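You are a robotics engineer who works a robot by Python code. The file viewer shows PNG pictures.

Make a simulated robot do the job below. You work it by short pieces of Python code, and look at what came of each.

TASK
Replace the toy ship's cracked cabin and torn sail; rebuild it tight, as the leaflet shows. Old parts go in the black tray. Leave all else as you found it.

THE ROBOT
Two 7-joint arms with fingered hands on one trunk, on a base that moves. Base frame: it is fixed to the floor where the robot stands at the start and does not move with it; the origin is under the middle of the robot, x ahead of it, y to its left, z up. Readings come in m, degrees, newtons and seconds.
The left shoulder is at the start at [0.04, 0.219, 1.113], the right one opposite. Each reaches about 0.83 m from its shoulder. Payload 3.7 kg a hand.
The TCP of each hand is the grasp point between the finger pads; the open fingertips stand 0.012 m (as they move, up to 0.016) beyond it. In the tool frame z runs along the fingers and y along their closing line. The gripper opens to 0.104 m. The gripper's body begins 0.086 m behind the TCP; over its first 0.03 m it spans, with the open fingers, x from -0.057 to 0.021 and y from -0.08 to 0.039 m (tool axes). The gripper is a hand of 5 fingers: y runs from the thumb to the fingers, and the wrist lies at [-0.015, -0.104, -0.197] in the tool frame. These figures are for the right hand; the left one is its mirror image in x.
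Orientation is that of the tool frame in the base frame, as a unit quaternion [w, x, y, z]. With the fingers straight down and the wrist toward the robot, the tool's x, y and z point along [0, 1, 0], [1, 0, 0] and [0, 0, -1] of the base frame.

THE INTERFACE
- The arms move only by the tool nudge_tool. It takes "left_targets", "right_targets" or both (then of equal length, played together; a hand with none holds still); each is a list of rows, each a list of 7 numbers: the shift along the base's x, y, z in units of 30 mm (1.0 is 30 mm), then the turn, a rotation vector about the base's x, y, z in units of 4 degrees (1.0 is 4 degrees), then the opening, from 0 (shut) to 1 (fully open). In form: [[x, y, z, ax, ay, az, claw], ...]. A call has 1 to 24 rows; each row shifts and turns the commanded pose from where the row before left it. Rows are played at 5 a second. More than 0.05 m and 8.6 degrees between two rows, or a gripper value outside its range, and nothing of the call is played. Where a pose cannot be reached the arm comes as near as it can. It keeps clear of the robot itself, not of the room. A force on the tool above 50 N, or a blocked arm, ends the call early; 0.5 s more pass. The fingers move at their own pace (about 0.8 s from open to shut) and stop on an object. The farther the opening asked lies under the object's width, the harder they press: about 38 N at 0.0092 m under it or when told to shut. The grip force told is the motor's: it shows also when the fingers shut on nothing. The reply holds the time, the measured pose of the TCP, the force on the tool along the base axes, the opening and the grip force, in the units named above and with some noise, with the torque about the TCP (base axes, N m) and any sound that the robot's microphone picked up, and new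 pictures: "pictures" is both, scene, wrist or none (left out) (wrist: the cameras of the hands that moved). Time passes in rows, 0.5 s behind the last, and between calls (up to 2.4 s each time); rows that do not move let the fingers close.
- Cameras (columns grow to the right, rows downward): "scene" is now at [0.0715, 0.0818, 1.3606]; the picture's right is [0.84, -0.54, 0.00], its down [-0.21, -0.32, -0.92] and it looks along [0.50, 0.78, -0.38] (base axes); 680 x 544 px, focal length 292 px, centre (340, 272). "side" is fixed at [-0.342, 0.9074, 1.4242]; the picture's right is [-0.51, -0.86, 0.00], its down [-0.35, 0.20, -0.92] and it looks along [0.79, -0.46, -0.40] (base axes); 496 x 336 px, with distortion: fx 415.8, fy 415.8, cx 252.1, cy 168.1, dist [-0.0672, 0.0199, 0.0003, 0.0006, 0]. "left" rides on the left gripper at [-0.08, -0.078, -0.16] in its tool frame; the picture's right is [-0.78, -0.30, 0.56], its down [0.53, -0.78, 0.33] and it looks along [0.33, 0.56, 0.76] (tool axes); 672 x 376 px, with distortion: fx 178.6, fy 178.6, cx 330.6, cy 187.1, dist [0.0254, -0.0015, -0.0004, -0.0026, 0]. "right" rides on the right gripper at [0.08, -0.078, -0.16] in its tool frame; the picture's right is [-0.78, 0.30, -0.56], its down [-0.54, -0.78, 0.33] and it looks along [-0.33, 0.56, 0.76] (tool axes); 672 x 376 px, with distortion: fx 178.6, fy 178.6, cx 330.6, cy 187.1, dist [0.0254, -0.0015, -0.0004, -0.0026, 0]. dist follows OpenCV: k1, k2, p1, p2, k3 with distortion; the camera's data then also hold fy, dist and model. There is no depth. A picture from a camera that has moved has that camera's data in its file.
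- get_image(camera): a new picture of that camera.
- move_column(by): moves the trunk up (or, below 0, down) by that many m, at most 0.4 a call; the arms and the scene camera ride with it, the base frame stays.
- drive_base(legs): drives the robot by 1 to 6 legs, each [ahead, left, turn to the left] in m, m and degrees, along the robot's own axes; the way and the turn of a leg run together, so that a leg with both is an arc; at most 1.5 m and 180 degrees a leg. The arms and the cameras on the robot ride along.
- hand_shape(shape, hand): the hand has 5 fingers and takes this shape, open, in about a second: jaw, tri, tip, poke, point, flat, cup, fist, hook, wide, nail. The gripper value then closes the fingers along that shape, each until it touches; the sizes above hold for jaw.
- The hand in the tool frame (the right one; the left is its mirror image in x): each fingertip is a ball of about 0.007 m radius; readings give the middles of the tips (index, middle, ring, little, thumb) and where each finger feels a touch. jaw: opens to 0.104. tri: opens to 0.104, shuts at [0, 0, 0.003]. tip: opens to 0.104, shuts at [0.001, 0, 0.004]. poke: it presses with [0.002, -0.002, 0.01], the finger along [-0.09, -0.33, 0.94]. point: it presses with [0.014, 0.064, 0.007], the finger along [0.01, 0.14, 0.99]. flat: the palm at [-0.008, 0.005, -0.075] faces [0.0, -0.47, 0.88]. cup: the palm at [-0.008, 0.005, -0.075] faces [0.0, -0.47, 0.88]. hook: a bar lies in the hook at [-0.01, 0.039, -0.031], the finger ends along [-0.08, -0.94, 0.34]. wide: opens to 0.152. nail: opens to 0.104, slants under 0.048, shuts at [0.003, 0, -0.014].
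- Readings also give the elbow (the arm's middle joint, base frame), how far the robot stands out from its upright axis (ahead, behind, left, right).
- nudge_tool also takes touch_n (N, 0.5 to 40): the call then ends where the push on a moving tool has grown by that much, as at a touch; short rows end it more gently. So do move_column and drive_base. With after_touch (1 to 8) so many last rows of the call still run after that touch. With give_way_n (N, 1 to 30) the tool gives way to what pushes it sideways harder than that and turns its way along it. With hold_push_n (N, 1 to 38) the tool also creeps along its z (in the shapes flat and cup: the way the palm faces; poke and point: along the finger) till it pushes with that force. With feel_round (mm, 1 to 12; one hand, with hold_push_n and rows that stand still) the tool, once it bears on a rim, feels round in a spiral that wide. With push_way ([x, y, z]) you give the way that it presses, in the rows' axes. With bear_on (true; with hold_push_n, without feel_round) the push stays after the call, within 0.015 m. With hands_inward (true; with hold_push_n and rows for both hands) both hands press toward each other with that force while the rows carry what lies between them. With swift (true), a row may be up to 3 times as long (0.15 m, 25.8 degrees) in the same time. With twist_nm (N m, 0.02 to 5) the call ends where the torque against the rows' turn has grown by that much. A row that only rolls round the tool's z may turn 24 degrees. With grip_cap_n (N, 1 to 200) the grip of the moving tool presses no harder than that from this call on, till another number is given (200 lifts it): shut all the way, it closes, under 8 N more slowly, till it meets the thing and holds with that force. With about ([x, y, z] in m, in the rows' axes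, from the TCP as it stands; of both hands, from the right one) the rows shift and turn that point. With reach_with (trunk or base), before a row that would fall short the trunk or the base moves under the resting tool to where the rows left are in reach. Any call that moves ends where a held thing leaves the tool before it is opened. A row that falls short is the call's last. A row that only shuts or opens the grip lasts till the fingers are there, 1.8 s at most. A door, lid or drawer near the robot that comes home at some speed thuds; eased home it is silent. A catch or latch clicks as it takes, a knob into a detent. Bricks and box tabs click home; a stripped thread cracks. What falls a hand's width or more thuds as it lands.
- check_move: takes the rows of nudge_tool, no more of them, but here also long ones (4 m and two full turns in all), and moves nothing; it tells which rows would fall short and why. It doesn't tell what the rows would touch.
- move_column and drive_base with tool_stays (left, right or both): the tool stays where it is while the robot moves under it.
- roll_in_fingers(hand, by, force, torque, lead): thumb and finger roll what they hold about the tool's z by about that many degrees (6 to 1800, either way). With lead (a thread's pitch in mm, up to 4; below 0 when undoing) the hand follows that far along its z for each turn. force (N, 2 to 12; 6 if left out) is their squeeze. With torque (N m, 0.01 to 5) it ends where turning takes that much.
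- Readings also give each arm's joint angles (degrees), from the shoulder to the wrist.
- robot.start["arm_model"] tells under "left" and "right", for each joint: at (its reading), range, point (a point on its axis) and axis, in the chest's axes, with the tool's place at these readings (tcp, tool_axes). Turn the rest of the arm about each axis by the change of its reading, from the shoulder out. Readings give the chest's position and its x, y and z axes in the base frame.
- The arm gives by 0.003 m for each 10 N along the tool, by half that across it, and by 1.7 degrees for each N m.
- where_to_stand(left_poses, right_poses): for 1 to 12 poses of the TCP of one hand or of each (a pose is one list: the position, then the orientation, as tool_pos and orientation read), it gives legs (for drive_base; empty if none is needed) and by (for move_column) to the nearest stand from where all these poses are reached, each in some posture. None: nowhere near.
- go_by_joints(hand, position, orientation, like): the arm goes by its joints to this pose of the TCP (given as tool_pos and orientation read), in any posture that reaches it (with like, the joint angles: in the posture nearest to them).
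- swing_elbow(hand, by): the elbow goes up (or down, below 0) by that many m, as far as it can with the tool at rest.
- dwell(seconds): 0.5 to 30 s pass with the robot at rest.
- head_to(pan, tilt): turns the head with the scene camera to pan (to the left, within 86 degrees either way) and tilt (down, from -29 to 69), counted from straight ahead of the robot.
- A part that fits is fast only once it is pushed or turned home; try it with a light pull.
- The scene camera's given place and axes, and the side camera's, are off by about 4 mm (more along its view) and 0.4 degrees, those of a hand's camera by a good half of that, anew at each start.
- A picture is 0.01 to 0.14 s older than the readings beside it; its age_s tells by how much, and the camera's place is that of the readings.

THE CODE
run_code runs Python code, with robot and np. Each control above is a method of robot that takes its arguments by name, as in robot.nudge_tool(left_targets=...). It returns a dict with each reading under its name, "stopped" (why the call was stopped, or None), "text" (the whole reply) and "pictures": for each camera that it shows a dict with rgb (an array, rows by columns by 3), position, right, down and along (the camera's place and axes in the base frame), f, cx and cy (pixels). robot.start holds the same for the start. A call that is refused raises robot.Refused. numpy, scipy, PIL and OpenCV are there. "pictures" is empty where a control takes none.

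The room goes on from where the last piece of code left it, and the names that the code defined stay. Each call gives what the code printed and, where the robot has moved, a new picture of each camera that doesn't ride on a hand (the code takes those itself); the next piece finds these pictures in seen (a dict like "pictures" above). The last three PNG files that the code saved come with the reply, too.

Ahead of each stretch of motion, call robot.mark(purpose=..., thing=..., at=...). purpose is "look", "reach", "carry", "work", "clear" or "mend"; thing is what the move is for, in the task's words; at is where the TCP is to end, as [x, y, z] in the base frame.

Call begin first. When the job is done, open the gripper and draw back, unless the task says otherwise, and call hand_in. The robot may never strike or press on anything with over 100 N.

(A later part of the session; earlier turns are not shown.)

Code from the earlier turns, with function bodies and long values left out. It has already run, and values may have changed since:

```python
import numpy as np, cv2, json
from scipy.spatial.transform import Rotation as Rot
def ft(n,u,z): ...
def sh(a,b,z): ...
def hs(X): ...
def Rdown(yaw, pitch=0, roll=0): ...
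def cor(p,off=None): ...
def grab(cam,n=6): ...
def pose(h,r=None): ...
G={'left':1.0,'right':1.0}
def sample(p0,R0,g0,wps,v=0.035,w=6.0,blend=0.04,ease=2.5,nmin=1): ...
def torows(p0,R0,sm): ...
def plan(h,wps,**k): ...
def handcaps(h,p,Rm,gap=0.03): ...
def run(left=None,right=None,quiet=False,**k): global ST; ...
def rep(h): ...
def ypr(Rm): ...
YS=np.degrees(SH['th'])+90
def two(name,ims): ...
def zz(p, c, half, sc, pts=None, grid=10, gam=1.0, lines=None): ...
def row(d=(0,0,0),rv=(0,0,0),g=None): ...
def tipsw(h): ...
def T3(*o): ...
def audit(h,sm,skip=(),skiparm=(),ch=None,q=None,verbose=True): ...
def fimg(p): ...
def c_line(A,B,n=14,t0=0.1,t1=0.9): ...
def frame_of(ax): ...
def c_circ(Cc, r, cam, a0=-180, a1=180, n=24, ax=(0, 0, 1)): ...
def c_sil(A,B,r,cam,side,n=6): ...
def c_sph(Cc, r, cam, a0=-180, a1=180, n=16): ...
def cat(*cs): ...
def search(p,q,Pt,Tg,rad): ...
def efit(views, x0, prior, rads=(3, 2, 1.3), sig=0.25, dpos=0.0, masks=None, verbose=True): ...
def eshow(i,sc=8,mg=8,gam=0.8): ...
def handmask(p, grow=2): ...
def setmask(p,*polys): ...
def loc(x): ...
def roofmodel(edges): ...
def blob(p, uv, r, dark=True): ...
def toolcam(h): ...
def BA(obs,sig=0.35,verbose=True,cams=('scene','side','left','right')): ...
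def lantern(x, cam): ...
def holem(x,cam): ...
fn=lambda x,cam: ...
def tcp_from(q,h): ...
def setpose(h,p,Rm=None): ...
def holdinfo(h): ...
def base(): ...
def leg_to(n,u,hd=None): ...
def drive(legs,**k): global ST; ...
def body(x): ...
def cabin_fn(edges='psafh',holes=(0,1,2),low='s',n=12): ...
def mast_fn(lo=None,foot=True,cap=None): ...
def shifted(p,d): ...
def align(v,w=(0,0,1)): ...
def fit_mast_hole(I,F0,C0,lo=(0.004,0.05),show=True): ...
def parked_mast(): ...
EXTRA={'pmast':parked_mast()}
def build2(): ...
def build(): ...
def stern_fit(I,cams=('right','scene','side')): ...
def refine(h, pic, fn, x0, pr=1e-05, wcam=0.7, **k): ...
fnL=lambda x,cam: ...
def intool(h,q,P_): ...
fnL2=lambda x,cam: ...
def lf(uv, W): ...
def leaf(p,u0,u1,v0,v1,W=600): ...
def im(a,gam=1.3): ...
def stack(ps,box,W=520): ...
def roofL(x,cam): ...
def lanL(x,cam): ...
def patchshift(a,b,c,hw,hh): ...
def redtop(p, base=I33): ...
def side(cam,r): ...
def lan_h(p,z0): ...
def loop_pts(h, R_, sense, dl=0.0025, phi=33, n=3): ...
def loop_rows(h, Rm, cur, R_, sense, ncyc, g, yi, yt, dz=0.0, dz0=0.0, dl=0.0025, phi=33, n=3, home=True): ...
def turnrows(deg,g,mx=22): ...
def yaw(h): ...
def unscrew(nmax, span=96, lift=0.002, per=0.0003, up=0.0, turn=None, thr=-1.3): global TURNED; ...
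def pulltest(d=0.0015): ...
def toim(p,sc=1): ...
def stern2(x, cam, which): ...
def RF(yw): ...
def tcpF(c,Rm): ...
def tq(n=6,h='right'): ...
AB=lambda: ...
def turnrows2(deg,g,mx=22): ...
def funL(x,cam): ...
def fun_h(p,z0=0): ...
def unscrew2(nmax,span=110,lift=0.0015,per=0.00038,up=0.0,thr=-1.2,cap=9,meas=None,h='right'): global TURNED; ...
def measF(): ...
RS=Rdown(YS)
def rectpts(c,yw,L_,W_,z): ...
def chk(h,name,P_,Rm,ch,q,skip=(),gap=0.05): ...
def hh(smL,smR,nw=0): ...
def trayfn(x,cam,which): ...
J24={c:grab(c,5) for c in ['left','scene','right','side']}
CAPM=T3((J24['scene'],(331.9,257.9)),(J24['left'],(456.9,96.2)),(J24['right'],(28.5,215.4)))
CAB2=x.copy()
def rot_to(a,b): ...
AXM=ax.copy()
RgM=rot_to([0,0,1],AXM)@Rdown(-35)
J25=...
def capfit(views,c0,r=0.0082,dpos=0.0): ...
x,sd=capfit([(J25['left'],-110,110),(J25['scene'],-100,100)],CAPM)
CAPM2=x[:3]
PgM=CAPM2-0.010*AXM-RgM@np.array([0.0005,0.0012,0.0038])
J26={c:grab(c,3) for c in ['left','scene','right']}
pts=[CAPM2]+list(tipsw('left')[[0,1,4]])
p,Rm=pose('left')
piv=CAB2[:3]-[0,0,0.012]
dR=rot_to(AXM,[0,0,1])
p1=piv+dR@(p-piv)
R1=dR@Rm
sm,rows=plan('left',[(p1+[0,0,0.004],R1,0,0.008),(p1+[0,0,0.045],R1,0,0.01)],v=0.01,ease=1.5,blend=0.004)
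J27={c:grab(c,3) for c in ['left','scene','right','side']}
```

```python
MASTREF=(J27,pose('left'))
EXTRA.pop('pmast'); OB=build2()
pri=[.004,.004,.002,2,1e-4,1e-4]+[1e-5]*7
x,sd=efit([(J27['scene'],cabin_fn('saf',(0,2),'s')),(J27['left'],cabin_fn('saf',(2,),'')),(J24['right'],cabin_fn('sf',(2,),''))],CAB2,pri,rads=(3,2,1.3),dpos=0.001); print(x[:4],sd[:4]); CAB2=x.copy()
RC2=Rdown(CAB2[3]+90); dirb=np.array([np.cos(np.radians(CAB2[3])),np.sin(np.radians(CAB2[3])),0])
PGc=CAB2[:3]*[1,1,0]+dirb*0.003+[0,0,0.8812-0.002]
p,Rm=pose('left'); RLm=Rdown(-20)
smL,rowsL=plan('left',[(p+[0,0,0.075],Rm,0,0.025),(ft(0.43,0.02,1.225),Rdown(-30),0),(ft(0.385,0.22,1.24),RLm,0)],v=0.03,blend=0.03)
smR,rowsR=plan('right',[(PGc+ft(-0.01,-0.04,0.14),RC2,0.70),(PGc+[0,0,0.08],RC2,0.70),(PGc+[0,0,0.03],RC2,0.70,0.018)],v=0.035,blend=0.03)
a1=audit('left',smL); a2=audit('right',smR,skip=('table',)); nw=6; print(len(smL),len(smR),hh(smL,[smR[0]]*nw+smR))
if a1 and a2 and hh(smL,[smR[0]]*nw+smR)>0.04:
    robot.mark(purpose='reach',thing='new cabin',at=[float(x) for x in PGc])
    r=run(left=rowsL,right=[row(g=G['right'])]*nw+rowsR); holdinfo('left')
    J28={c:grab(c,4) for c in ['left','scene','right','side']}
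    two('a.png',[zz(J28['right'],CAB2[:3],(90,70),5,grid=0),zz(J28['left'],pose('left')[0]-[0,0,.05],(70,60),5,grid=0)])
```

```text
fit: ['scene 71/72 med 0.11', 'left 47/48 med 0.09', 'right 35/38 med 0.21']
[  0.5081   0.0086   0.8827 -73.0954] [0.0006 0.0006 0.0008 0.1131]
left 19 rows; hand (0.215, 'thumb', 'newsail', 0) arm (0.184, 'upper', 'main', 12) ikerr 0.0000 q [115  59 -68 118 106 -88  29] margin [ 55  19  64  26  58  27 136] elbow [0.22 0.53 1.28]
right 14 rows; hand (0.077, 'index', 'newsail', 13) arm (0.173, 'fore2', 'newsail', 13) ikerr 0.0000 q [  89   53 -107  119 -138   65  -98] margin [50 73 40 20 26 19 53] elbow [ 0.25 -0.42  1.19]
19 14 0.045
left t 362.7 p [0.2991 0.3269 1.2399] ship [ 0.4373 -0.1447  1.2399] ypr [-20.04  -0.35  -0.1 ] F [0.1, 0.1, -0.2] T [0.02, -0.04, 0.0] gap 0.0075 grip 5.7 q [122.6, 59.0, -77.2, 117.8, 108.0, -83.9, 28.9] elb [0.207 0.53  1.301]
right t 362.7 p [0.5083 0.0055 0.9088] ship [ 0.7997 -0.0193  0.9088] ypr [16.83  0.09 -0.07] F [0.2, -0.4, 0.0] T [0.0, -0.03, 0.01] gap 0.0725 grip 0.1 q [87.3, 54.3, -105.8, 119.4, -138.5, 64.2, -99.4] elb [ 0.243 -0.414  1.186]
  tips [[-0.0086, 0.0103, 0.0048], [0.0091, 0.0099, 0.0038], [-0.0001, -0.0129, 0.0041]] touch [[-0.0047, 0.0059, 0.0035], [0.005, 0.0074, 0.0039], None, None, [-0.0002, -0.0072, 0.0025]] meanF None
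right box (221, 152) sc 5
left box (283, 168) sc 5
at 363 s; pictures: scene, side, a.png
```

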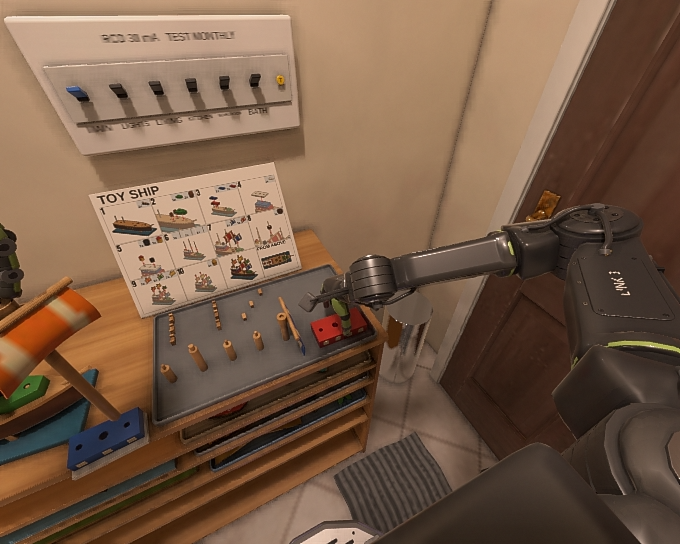

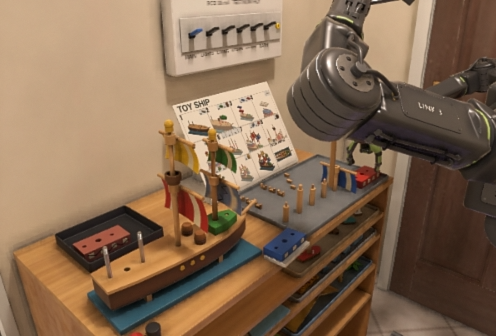

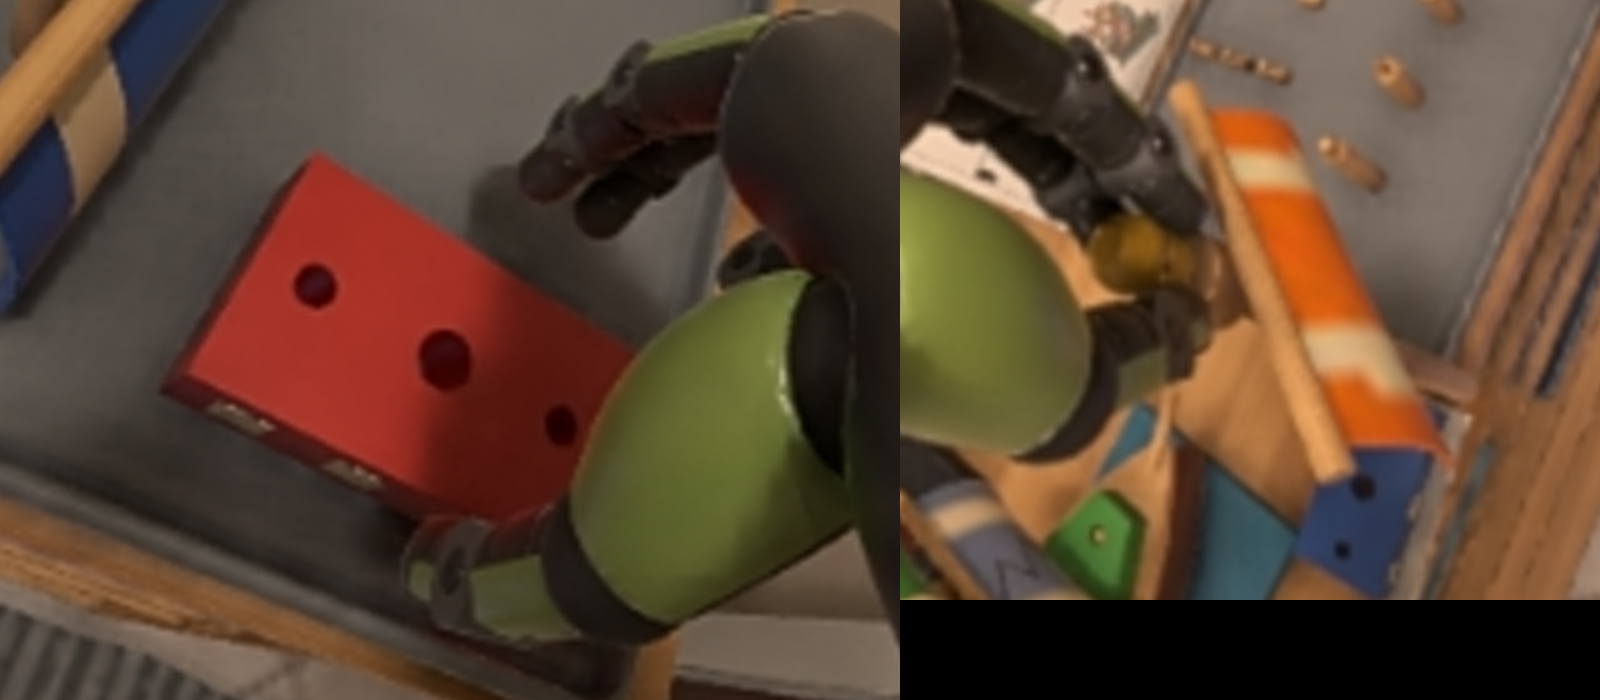

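```python
def cabR(x,cam,hs_=(0,1),fr=0.025,sr=0.005):
    T,Rm=body(x); sp,r1,r2,la,lf,hw,ht=x[6:13]
    cs=[c_line(T(-la,hw,0),T(fr,hw,0),14,.05,.95),c_line(T(-la,-hw,0),T(sr,-hw,0),12,.05,.95),c_line(T(-la,-hw,0),T(-la,hw,0),12),c_line(T(-la,-hw,-ht),T(-0.005,-hw,-ht),8),c_line(T(-la,-hw,-ht),T(-la,hw,-ht),10)]
    for i in hs_: cs.append(c_circ(T((i-1)*sp,0,0),r2 if i==1 else r1,cam,n=14,ax=Rm[:,2]))
    return cat(*cs)
x0=CAB2.copy(); x0[2]=0.8815
x,sd=efit([(J28['right'],lambda x,c:cabR(x,c,(0,1,2)))],x0,[.003,.003,.0008,2,1e-4,1e-4]+[1e-5]*7); print(x[:4],sd[:4]); CAB3=x.copy()
e1=eshow(0)
RC2=Rdown(CAB3[3]+90); dirb=np.array([np.cos(np.radians(CAB3[3])),np.sin(np.radians(CAB3[3])),0])
PGc=CAB3[:3]*[1,1,0]+dirb*0.003+[0,0,CAB3[2]-0.002]; print(PGc-pose('right')[0])
sm,rows=plan('right',[(PGc+[0,0,0.012],RC2,0.69),(PGc,RC2,0.67,0.007)],v=0.012,ease=1.5,blend=0.004)
r=run(right=rows+[row(g=0),row(g=0)],grip_cap_n=14); holdinfo('right'); holdinfo('left')
J29={c:grab(c,4) for c in ['right']}
two('a.png',[e1,zz(J29['right'],CAB2[:3],(90,70),5,grid=0)])
```

```text
fit: ['right 95/98 med 0.12']
[  0.5073   0.0092   0.8803 -73.2631] [0.0001 0.0001 0.0002 0.0987]
[-0.0002  0.0008 -0.0305]
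right t 365.5 p [0.5082 0.006  0.8777] ship [ 0.7992 -0.0193  0.8777] ypr [16.83 -0.07 -0.09] F [-0.1, -0.1, 0.1] T [0.0, -0.02, -0.02] gap 0.0524 grip 13.5 q [83.8, 52.7, -108.0, 116.8, -143.4, 61.6, -96.6] elb [ 0.25  -0.412  1.173]
  tips [[0.0097, 0.0335, 0.0043], [-0.0093, 0.0327, 0.0027], [-0.0002, -0.0354, 0.0035]] touch [[0.0088, 0.0279, 0.0036], [-0.0093, 0.0275, 0.0032], None, None, [-0.0002, -0.0296, 0.0033]] meanF [0.28, -0.13, -0.33]
  tips [[-0.0086, 0.0103, 0.0048], [0.0091, 0.0099, 0.0038], [-0.0001, -0.0129, 0.0041]] touch [[-0.0037, 0.0055, 0.0039], [0.0047, 0.0076, 0.0043], None, None, [0.0002, -0.008, 0.003]] meanF [0.17, -0.06, -0.29]
right box (236, 148) sc 5
at 366 s; pictures: scene, side, a.png
```

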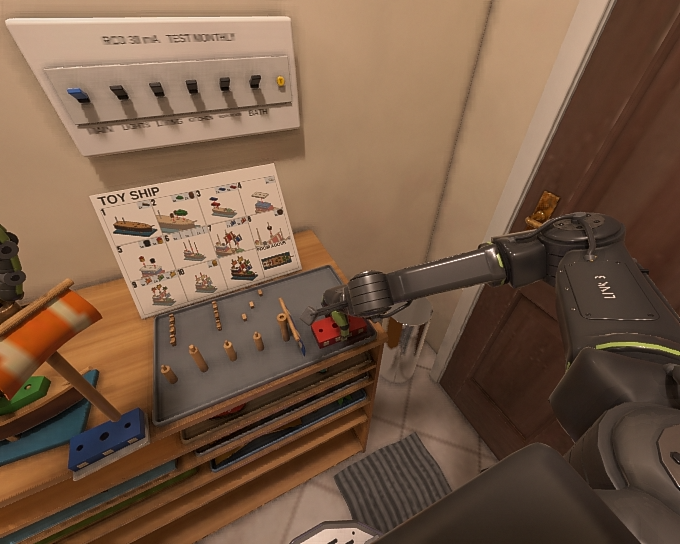

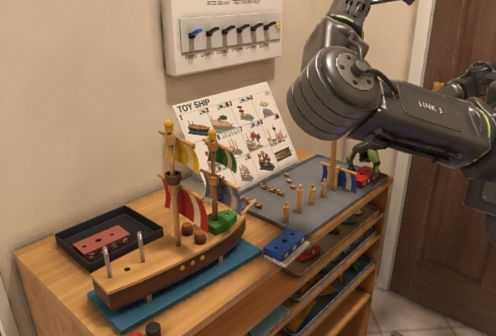

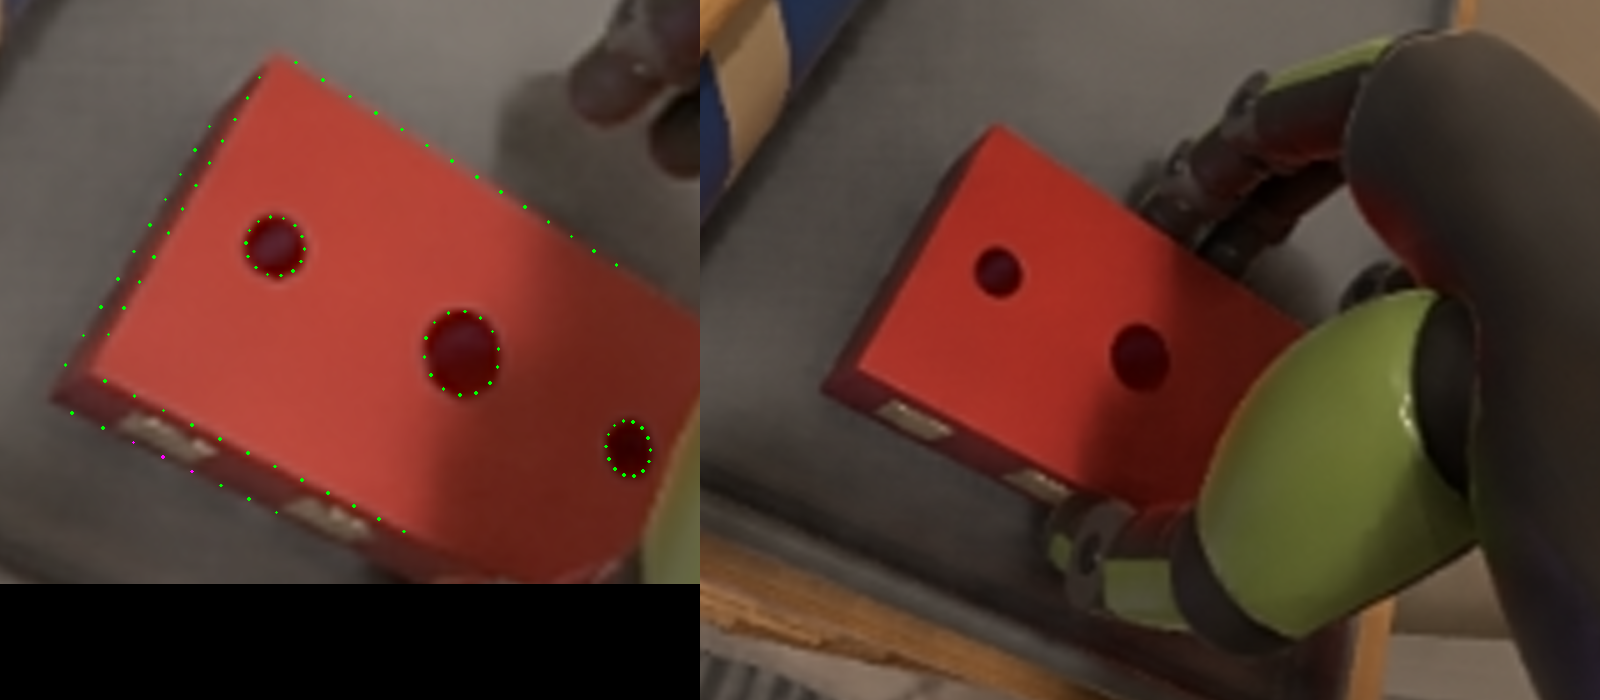

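```python
p,Rm=pose('right')
sm,rows=plan('right',[(p+[0,0,0.05],Rm,0,0.022),(ft(0.45,-0.135,1.0),Rdown(15),0),(ft(0.405,-0.03,1.03),RS,0)],v=0.03,blend=0.03)
pL,RLc=pose('left')
if audit('right',[(a,b,0.55) for a,b,_ in sm],skip=('table',)) and hh([(pL,RLc,0.1)],sm)>0.04:
    robot.mark(purpose='carry',thing='new cabin',at=[float(x) for x in sh(0.002,-0.001,0.954)])
    r=run(right=rows); holdinfo('right')
    if not r['stopped']:
        r=drive([leg_to(0.0,0.735)]); rep('right'); holdinfo('right'); rep('left'); holdinfo('left')
        J30={c:grab(c,4) for c in ['left','scene','right','side']}
        two('a.png',[toim(J30['left'],1.4),toim(J30['right'],1.4)])
```

```text
right 12 rows; hand (0.075, 'index', 'newsail', 1) arm (0.152, 'fore2', 'newsail', 0) ikerr 0.0000 q [ 101   33  -96  133 -119   92  -77] margin [69 56 39 11 21 23 73] elbow [ 0.32 -0.33  1.25]
right t 368.5 p [0.3954 0.0957 1.0308] ship [ 0.6849 -0.1071  1.0308] ypr [13.81  0.03  0.41] F [-0.2, -0.6, -0.9] T [0.06, -0.02, 0.02] gap 0.0517 grip 14.0 q [101.8, 33.7, -95.3, 132.8, -118.1, 92.5, -77.7] elb [ 0.316 -0.329  1.258]
  tips [[0.0097, 0.0335, 0.0043], [-0.008, 0.0333, 0.0038], [-0.0002, -0.0354, 0.0035]] touch [[0.0093, 0.0282, 0.0034], [-0.008, 0.0278, 0.0044], None, None, [0.0001, -0.0303, 0.0023]] meanF None
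base [-0.0041  0.7377 16.9   ] t 382.8 stopped None stands [0.461, 0.316, 0.555, 0.44] {}
right t 382.8 p [0.1724 0.7449 1.0305] ship [ 0.0011 -0.1668  1.0305] ypr [13.9  -0.11  0.23] F [-0.1, 0.4, -2.0] T [0.01, 0.02, 0.03] gap 0.0512 grip 14.2 q [101.8, 33.9, -95.2, 132.8, -118.1, 92.3, -77.7] elb [0.304 0.352 1.257]
  tips [[0.0086, 0.0326, 0.0047], [-0.0086, 0.0316, 0.003], [0.0002, -0.036, 0.0024]] touch [[0.009, 0.0271, 0.0039], [-0.0095, 0.0278, 0.0021], None, None, [0.0001, -0.0308, 0.0025]] meanF None
left t 382.8 p [0.0746 0.9768 1.239 ] ship [-0.2476 -0.2057  1.239 ] ypr [-20.11  -0.    -0.  ] F [-0.5, -0.1, -1.5] T [-0.02, 0.0, 0.04] gap 0.0056 grip 6.1 q [122.4, 59.4, -77.1, 118.1, 108.0, -83.6, 28.8] elb [0.194 1.217 1.303]
  tips [[-0.0094, 0.0088, 0.0049], [0.0091, 0.0099, 0.0038], [-0.0006, -0.0133, 0.0028]] touch [[-0.0048, 0.0052, 0.0043], [0.0068, 0.0069, 0.0036], None, None, [-0.0001, -0.0065, 0.0028]] meanF None
at 383 s; pictures: scene, side, a.png
```

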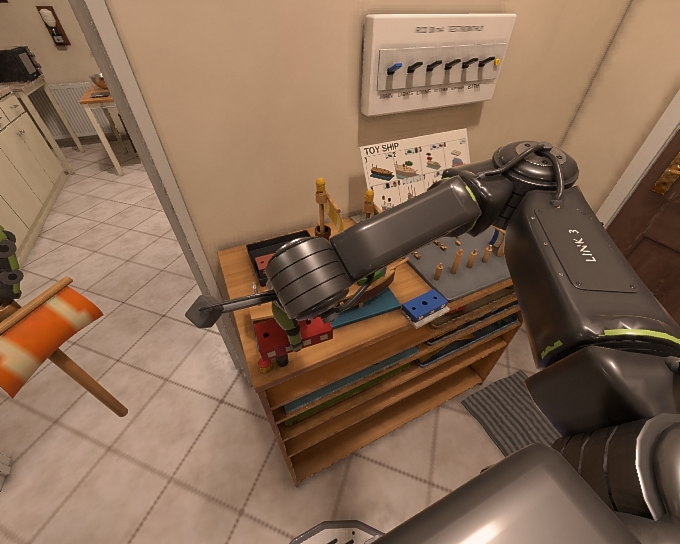

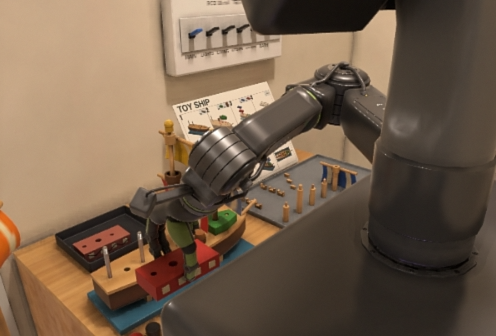

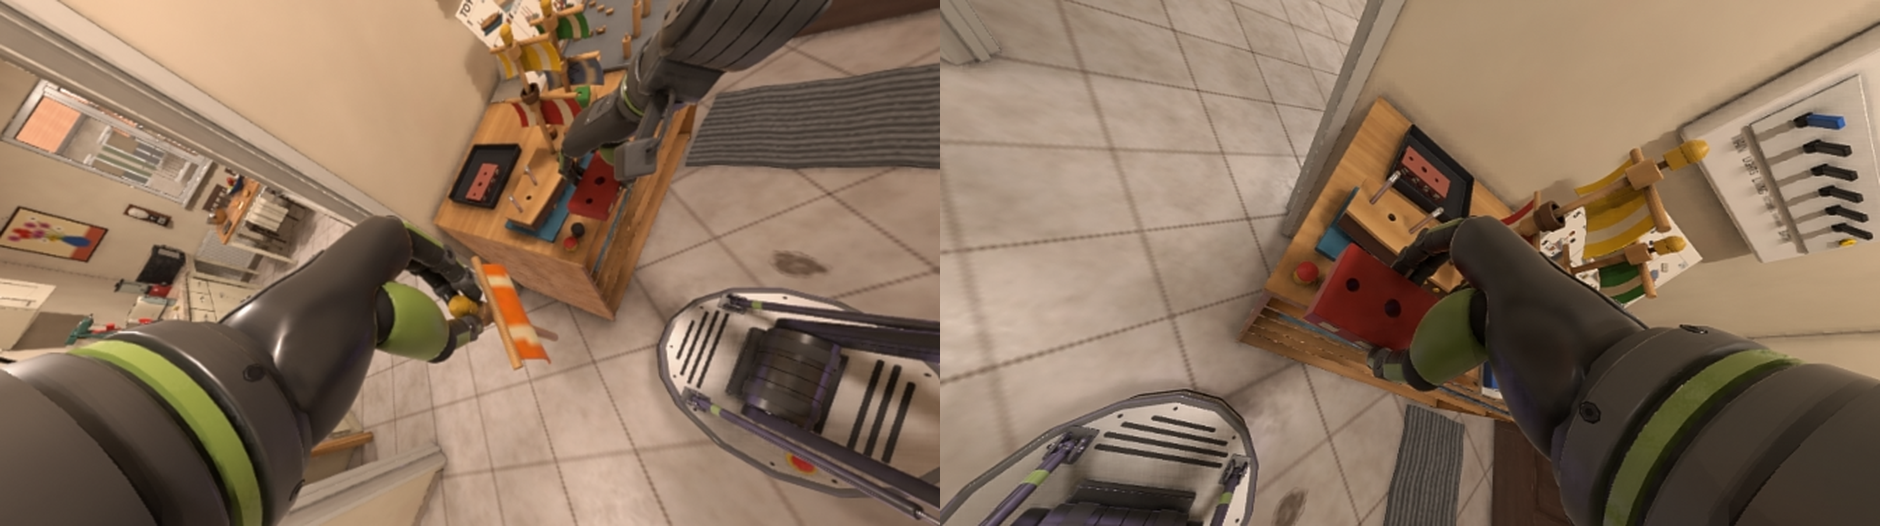

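```python
two('b.png',[zz(j['left'],(355,225),(55,50),5,grid=10) for j in (J27,J28,J30)])
ROOFP=None
def studs_fn(x,cam,tops=True,hole=True,lo=0.008,hi=0.05,which=(-1,1)):
    # a,b,z(deck),yaw ; r shank, r hole, height, r top
    T=loc(x[:4]); cs=[]
    for s_ in which:
        for sd_ in(1,-1): cs.append(c_sil(T(0.035*s_,0,lo),T(0.035*s_,0,hi),x[4],cam,sd_,10))
    if hole: cs.append(c_circ(T(0,0,0),x[5],cam,n=14))
    return cat(*cs)
two('a.png',[zz(J30['right'],sh(0,0,0.96),(45,40),10,grid=10,pts=[sh(a,-0.0012,z) for a in(-0.0362,0.0338) for z in(0.931,0.997)]+[sh(-0.0012,-0.0012,0.931)]),zz(J30['left'],sh(0,0,0.96),(35,35),10,grid=10,pts=[sh(a,-0.0012,z) for a in(-0.0362,0.0338) for z in(0.931,0.997)]+[sh(-0.0012,-0.0012,0.931)])])
```

```text
left box (300, 175) sc 5
left box (300, 175) sc 5
left box (300, 175) sc 5
right box (286, 106) sc 10
left box (338, 100) sc 10
at 383 s; pictures: b.png, a.png
```

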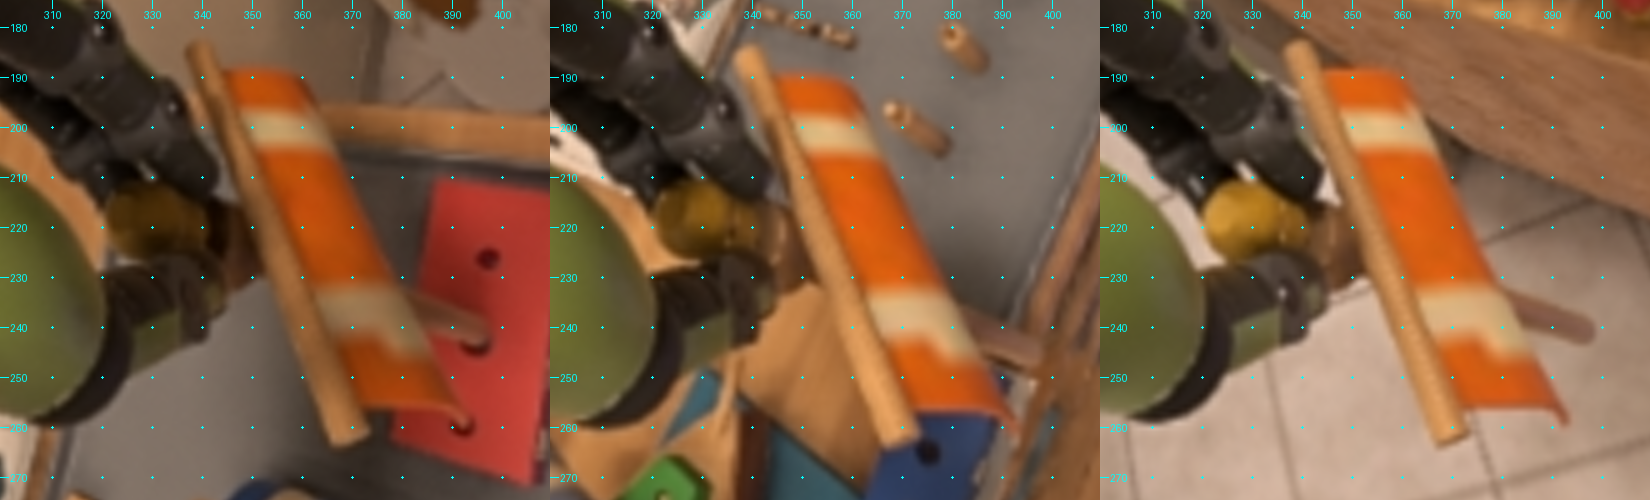

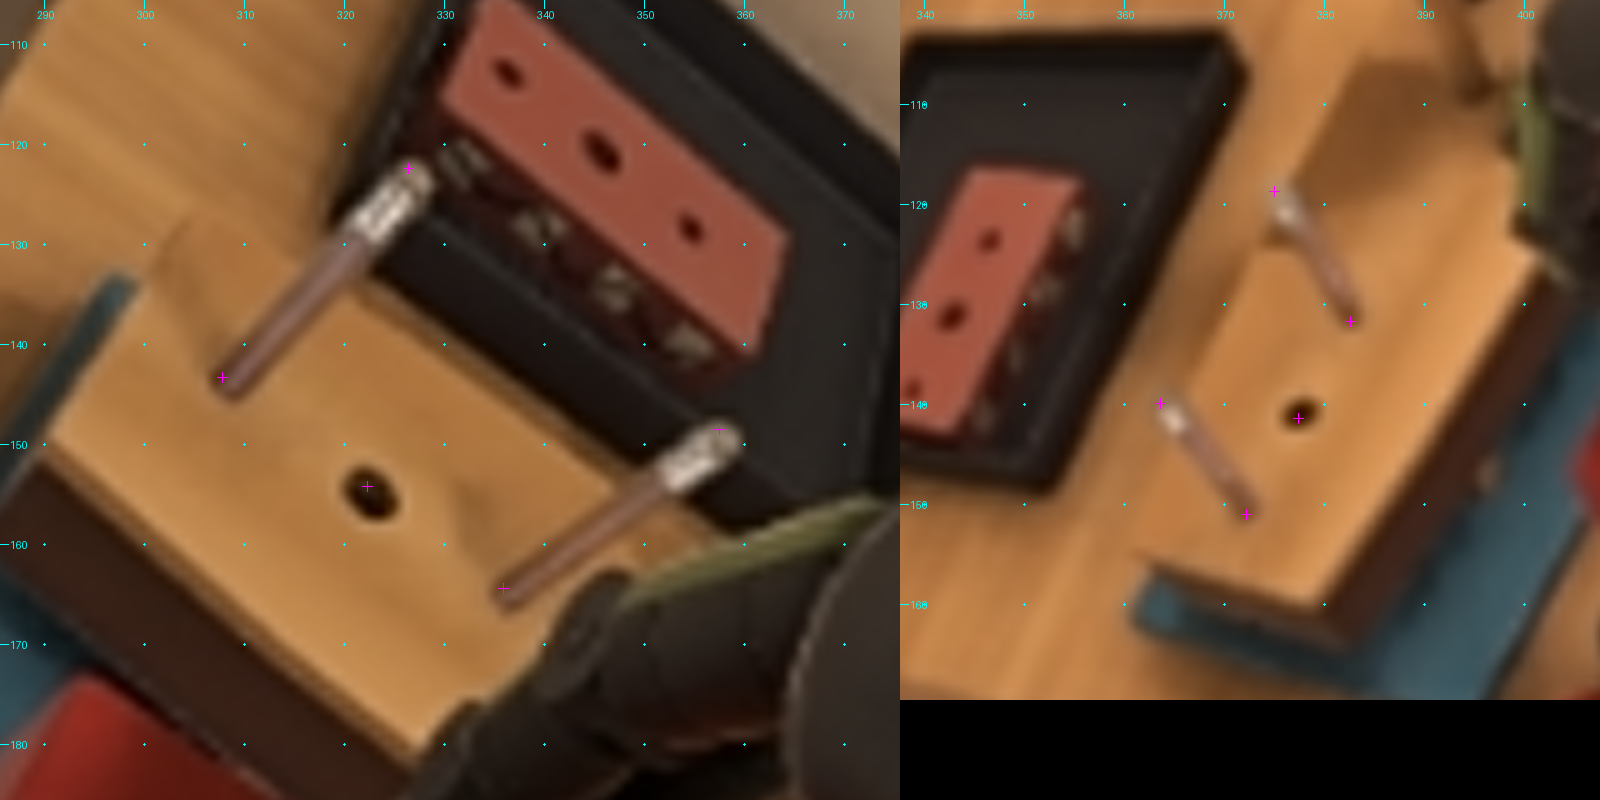

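```python
sm,rows=plan('right',[(sh(0.002,-0.068,1.03),RS,0)],v=0.03)
if audit('right',[(a,b,0.55) for a,b,_ in sm]):
    r=run(right=rows); holdinfo('right')
    J31={c:grab(c,8) for c in ['right']}; J31.update({c:grab(c,4) for c in ['side','left']})
    two('a.png',[zz(J31['right'],sh(0,-0.04,0.99),(80,70),7,grid=10,pts=[sh(a,-0.0012,z) for a in(-0.0362,0.0338) for z in(0.931,0.997)]+[sh(-0.0012,-0.0012,0.931)]),zz(J31['side'],sh(0,-0.03,0.98),(45,50),7,grid=10)])
```

```text
right 6 rows; hand (0.039, 'middle', 'dowels', 5) arm (0.097, 'fore2', 'main', 5) ikerr 0.0000 q [ 100   33  -96  113 -120   82  -94] margin [68 56 51 13 44 23 78] elbow [0.31 0.36 1.25]
right t 384.6 p [0.2683 0.7659 1.0303] ship [ 0.0038 -0.0686  1.0303] ypr [13.9  -0.18  0.14] F [-0.6, 0.3, -0.1] T [-0.04, 0.01, 0.0] gap 0.0512 grip 14.1 q [99.9, 33.5, -95.9, 113.3, -119.5, 82.6, -94.1] elb [0.305 0.353 1.246]
  tips [[0.0086, 0.0326, 0.0047], [-0.0086, 0.0316, 0.003], [0.0002, -0.036, 0.0024]] touch [[0.0082, 0.0279, 0.004], [-0.0079, 0.0281, 0.0032], None, None, [-0.0005, -0.0307, 0.0031]] meanF None
right box (233, 136) sc 7
side box (86, 203) sc 7
at 385 s; pictures: scene, side, a.png
```

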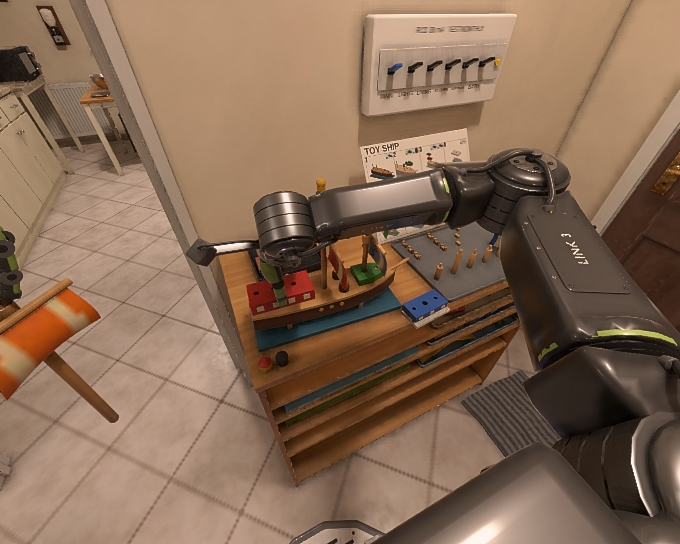

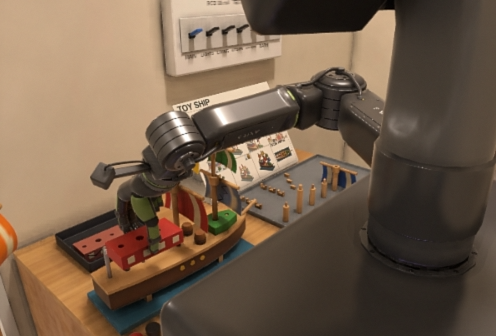

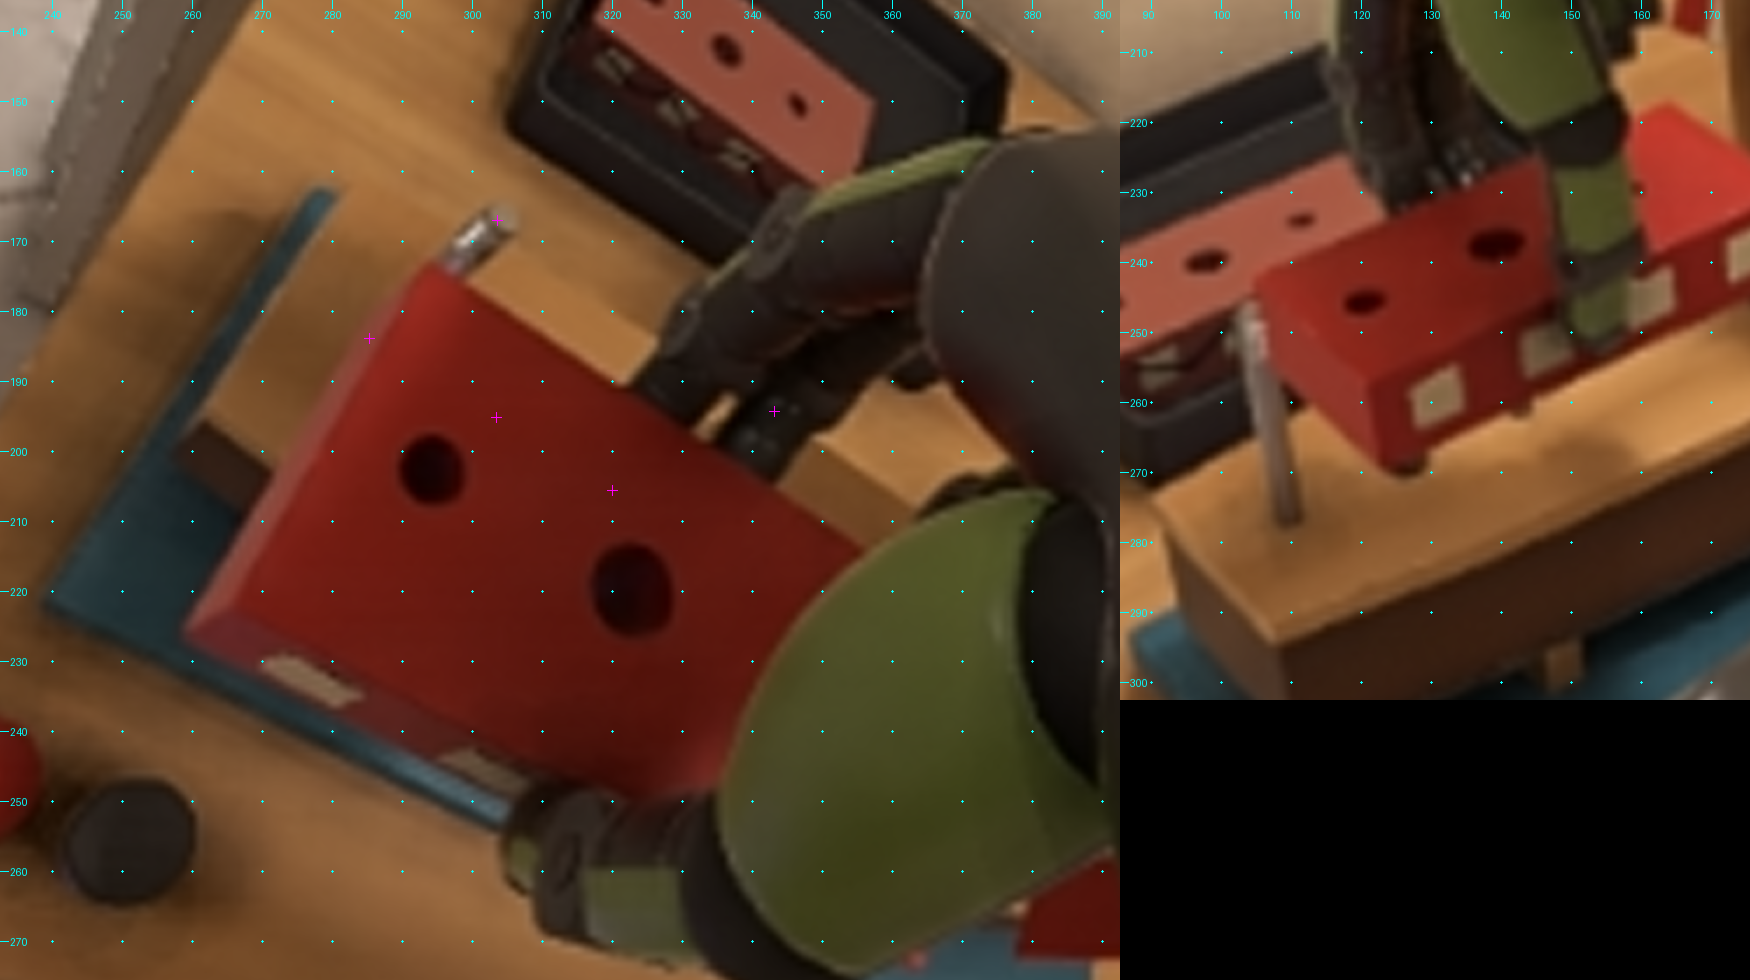

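```python
def board_guess(dims,off=(0,0.0,0.0),h='right',q=None):
    p,Rm=pose(h) if q is None else tcp_from(cor(q),h)
    c=p+Rm@np.array(off); return np.r_[c,ypr(Rm)[0]-90,0,0,dims]
DIMR=CAB3[6:]
def inhand(x,q,h='right'):
    pe,Re=tcp_from(q,h); T,Rb=body(x); return Re.T@(x[:3]-pe), Re.T@Rb
def showrel(x,q):
    o,Rr=inhand(x,q); Rn=(Rdown(0).T@Rot.from_euler('z',-90,degrees=True).as_matrix()); 
    print('  in tool',np.round(o*1000,1),'rot',np.round(np.degrees(Rot.from_matrix(Rr@Rn.T).as_rotvec()),2),'| ship',np.round(hs(x[:3])*1000,1),'yaw-ship %.2f pitch %.2f roll %.2f'%(x[3]-(YS-90),x[4],x[5]))
pri6=[.003,.003,.003,3,6,3]+[1e-5]*7
for J in (J29,J30,J31):
    x0=board_guess(DIMR,(0.003,0,-0.0025),q=J['right'])
    x,sd=efit([(J['right'],lambda x,c:cabR(x,c,(0,1),0.03,0.0))],x0,pri6,rads=(4,3,2,1.3)); showrel(x,efit.cams[0]); print('  sd',np.round(sd[:3]*1000,2),np.round(sd[3:6],2))
e1=eshow(0)
def cabS(x,cam):
    T,Rm=body(x); sp,r1,r2,la,lf,hw,ht=x[6:13]
    return cat(c_line(T(-la,-hw,-ht),T(lf,-hw,-ht),20,.05,.95),c_line(T(-la,hw,0),T(-0.01,hw,0),8),c_line(T(-la,hw,-ht),T(-la,-hw,-ht),8),c_line(T(-la,-hw,0),T(-0.01,-hw,0),6),c_line(T(lf,-hw,0),T(lf,hw,0),8),c_line(T(lf,-hw,0),T(lf,-hw,-ht),5),c_line(T(0.045,hw,0),T(lf,hw,0),4),c_circ(T(-sp,0,0),r1,cam,n=8),c_circ(T(0,0,0),r2,cam,n=10))
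x,sd=efit([(J31['right'],lambda x,c:cabR(x,c,(0,1),0.03,0.0)),(J31['side'],cabS)],x,pri6,rads=(3,2,1.3),dpos=0.001); showrel(x,efit.cams[0]); print('  sd',np.round(sd[:3]*1000,2),np.round(sd[3:6],2),efit.y[13:]*1000)
XB=x.copy(); QB=efit.cams[0]
two('a.png',[e1,eshow(1)])
```

```text
fit: ['right 83/84 med 0.10']
  in tool [ 4.1 -0.5 -2.3] rot [0.28 0.1  0.1 ] | ship [795.5 -19.5 879.8] yaw-ship 2.67 pitch 0.20 roll -0.35
  sd [0.14 0.05 0.28] [0.14 0.21 0.22]
fit: ['right 70/84 med 0.18']
  in tool [ 4.4 -1.8 -2.7] rot [-1.27 -0.28 -0.42] | ship [   0.9 -169.2 1032.5] yaw-ship 0.29 pitch -0.32 roll 1.09
  sd [0.16 0.07 0.33] [0.18 0.27 0.34]
fit: ['right 75/84 med 0.11']
  in tool [ 4.7 -1.7 -2.3] rot [-0.42 -0.18  0.21] | ship [  -0.3  -69.2 1032.5] yaw-ship -0.39 pitch -0.30 roll 0.31
  sd [0.16 0.06 0.28] [0.16 0.23 0.32]
fit: ['right 74/84 med 0.12', 'side 71/77 med 0.08']
  in tool [ 4.7 -1.7 -2.3] rot [-0.19 -0.13  0.22] | ship [   0.2  -68.8 1032.6] yaw-ship -0.41 pitch -0.26 roll 0.08
  sd [0.78 0.7  0.74] [0.14 0.14 0.21] [ 0.4727 -0.479   0.1234 -0.5269  0.5314 -0.1393]
at 385 s; pictures: a.png
```

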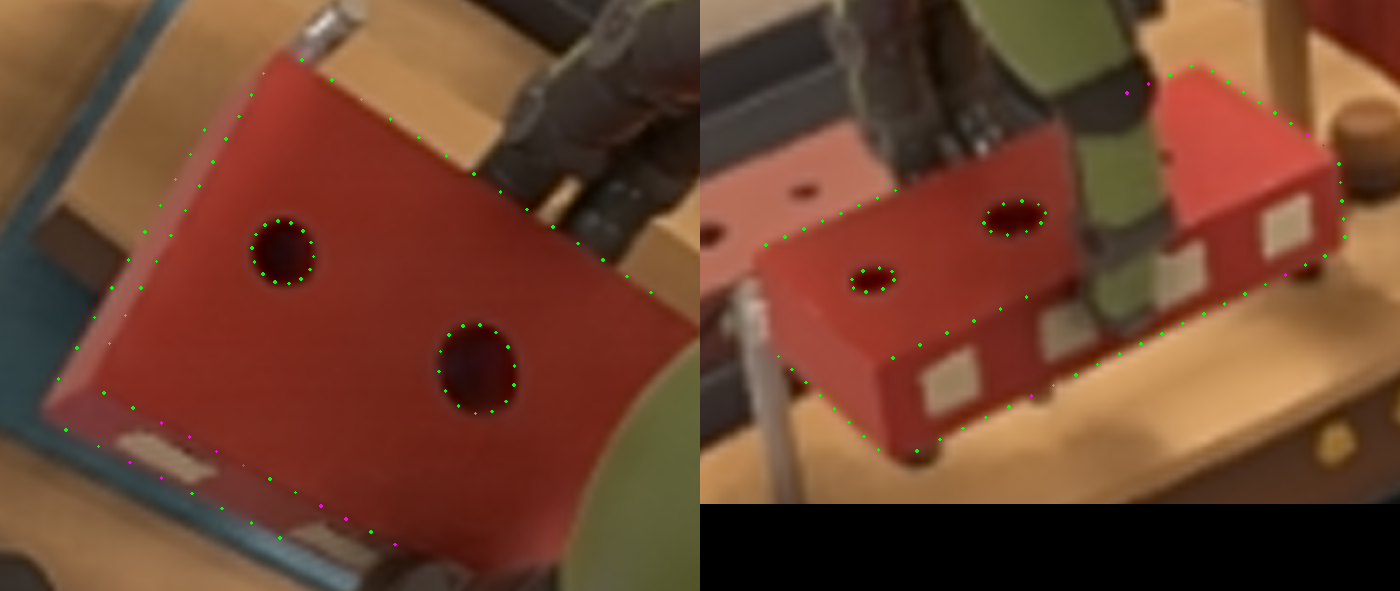

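```python
def stud_top(x,cam,s_=-1,lo=0.048,hi=0.064):
    T=loc(x[:4]); return cat(*[c_sil(T(0.035*s_,0,lo),T(0.035*s_,0,hi),x[4]-0.0003,cam,sd_,6) for sd_ in(1,-1)],c_circ(T(0.035*s_,0,x[6]),x[4]-0.0008,cam,120,240,5))
def deck(x,cam,sides='as',a1=-0.02):
    T=loc(x[:4]); cs=[]
    if 'a' in sides: cs.append(c_line(T(x[7],-x[8],0),T(x[7],x[8],0),10))
    if 's' in sides: cs.append(c_line(T(x[7],-x[8],0),T(a1,-x[8]-(a1-x[7])*x[9],0),8))
    return cat(*cs)
x0=[-0.0012,-0.0012,0.931,0,0.004,0.006,0.066,-0.0595,0.034,0.09]
views=[(J30['right'],lambda x,c:cat(studs_fn(x,c),stud_top(x,c,-1,0.056),stud_top(x,c,1,0.056),deck(x,c,'as',0.0))),(J31['right'],lambda x,c:cat(stud_top(x,c,-1,0.052),deck(x,c,'as',-0.045))),(J24['side'],lambda x,c:cat(studs_fn(x,c),deck(x,c,'as',0.0)))]
x,sd=efit(views,x0,[.002,.002,.001,0.01,.0003,.0005,.001,.003,.003,.03],rads=(2.5,2,1.3),dpos=0.0005); print(np.round(x*1000,2),np.round(sd*1000,2),np.round(efit.y[10:]*1000,2)); XST=x.copy()
two('a.png',[eshow(0),eshow(1),eshow(2)])
print('stud mid rel. J31 camera', hs(sh(*x[:3])-efit.y[13:16]))
```

```text
fit: ['right 98/106 med 0.10', 'right 29/35 med 0.09', 'side 63/72 med 0.15']
[  0.    -0.99 930.18   0.17   3.91   5.57  66.56 -58.94  35.21 140.79] [0.33 0.51 0.53 3.36 0.05 0.12 0.3  0.14 0.4  9.85] [-0.11  0.56  0.36  0.55 -0.24  0.37 -0.47 -0.26 -0.52]
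stud mid rel. J31 camera [-0.0004 -0.0015  0.9298]
at 385 s; pictures: a.png
```

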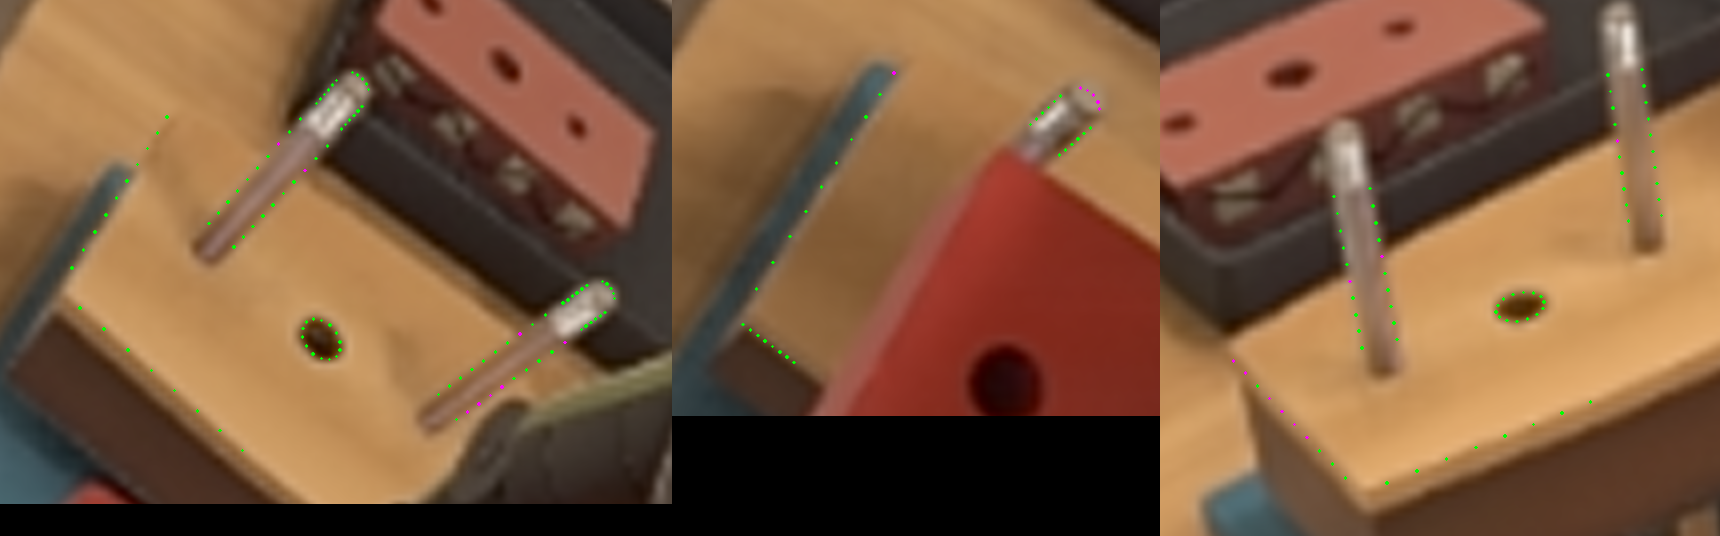

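```python
def dsh(a,b,z=0): return sh(a,b,z)-sh(0,0,0)
p,Rm=pose('right')
sm,rows=plan('right',[(p+dsh(-0.0001,0.0677,-0.001),Rot.from_euler('z',0.35,degrees=True).as_matrix()@Rm,0),(p+dsh(-0.0001,0.0677,-0.007),Rot.from_euler('z',0.35,degrees=True).as_matrix()@Rm,0,0.006)],v=0.025,blend=0.004,ease=2)
r=run(right=rows); holdinfo('right')
J32={c:grab(c,8) for c in ['right']}; J32.update({c:grab(c,4) for c in ['side','left','scene']})
two('a.png',[zz(J32['right'],sh(0,-0.0,0.99),(80,70),7,grid=10),zz(J32['side'],sh(0,-0.0,0.98),(45,50),7,grid=10)])
```

```text
right t 386.9 p [0.334  0.7808 1.024 ] ship [ 0.0052 -0.0013  1.024 ] ypr [14.38 -0.21 -0.27] F [-0.3, 0.3, -0.6] T [0.02, 0.02, 0.02] gap 0.0513 grip 13.7 q [97.6, 30.3, -96.1, 98.0, -119.5, 75.3, -104.3] elb [0.315 0.374 1.236]
  tips [[0.0086, 0.0326, 0.0047], [-0.0086, 0.0316, 0.003], [0.0016, -0.0365, 0.0023]] touch [[0.0097, 0.027, 0.0044], [-0.0087, 0.0273, 0.0033], None, None, [0.0005, -0.0313, 0.0031]] meanF None
right box (228, 153) sc 7
side box (78, 197) sc 7
at 387 s; pictures: scene, side, a.png
```

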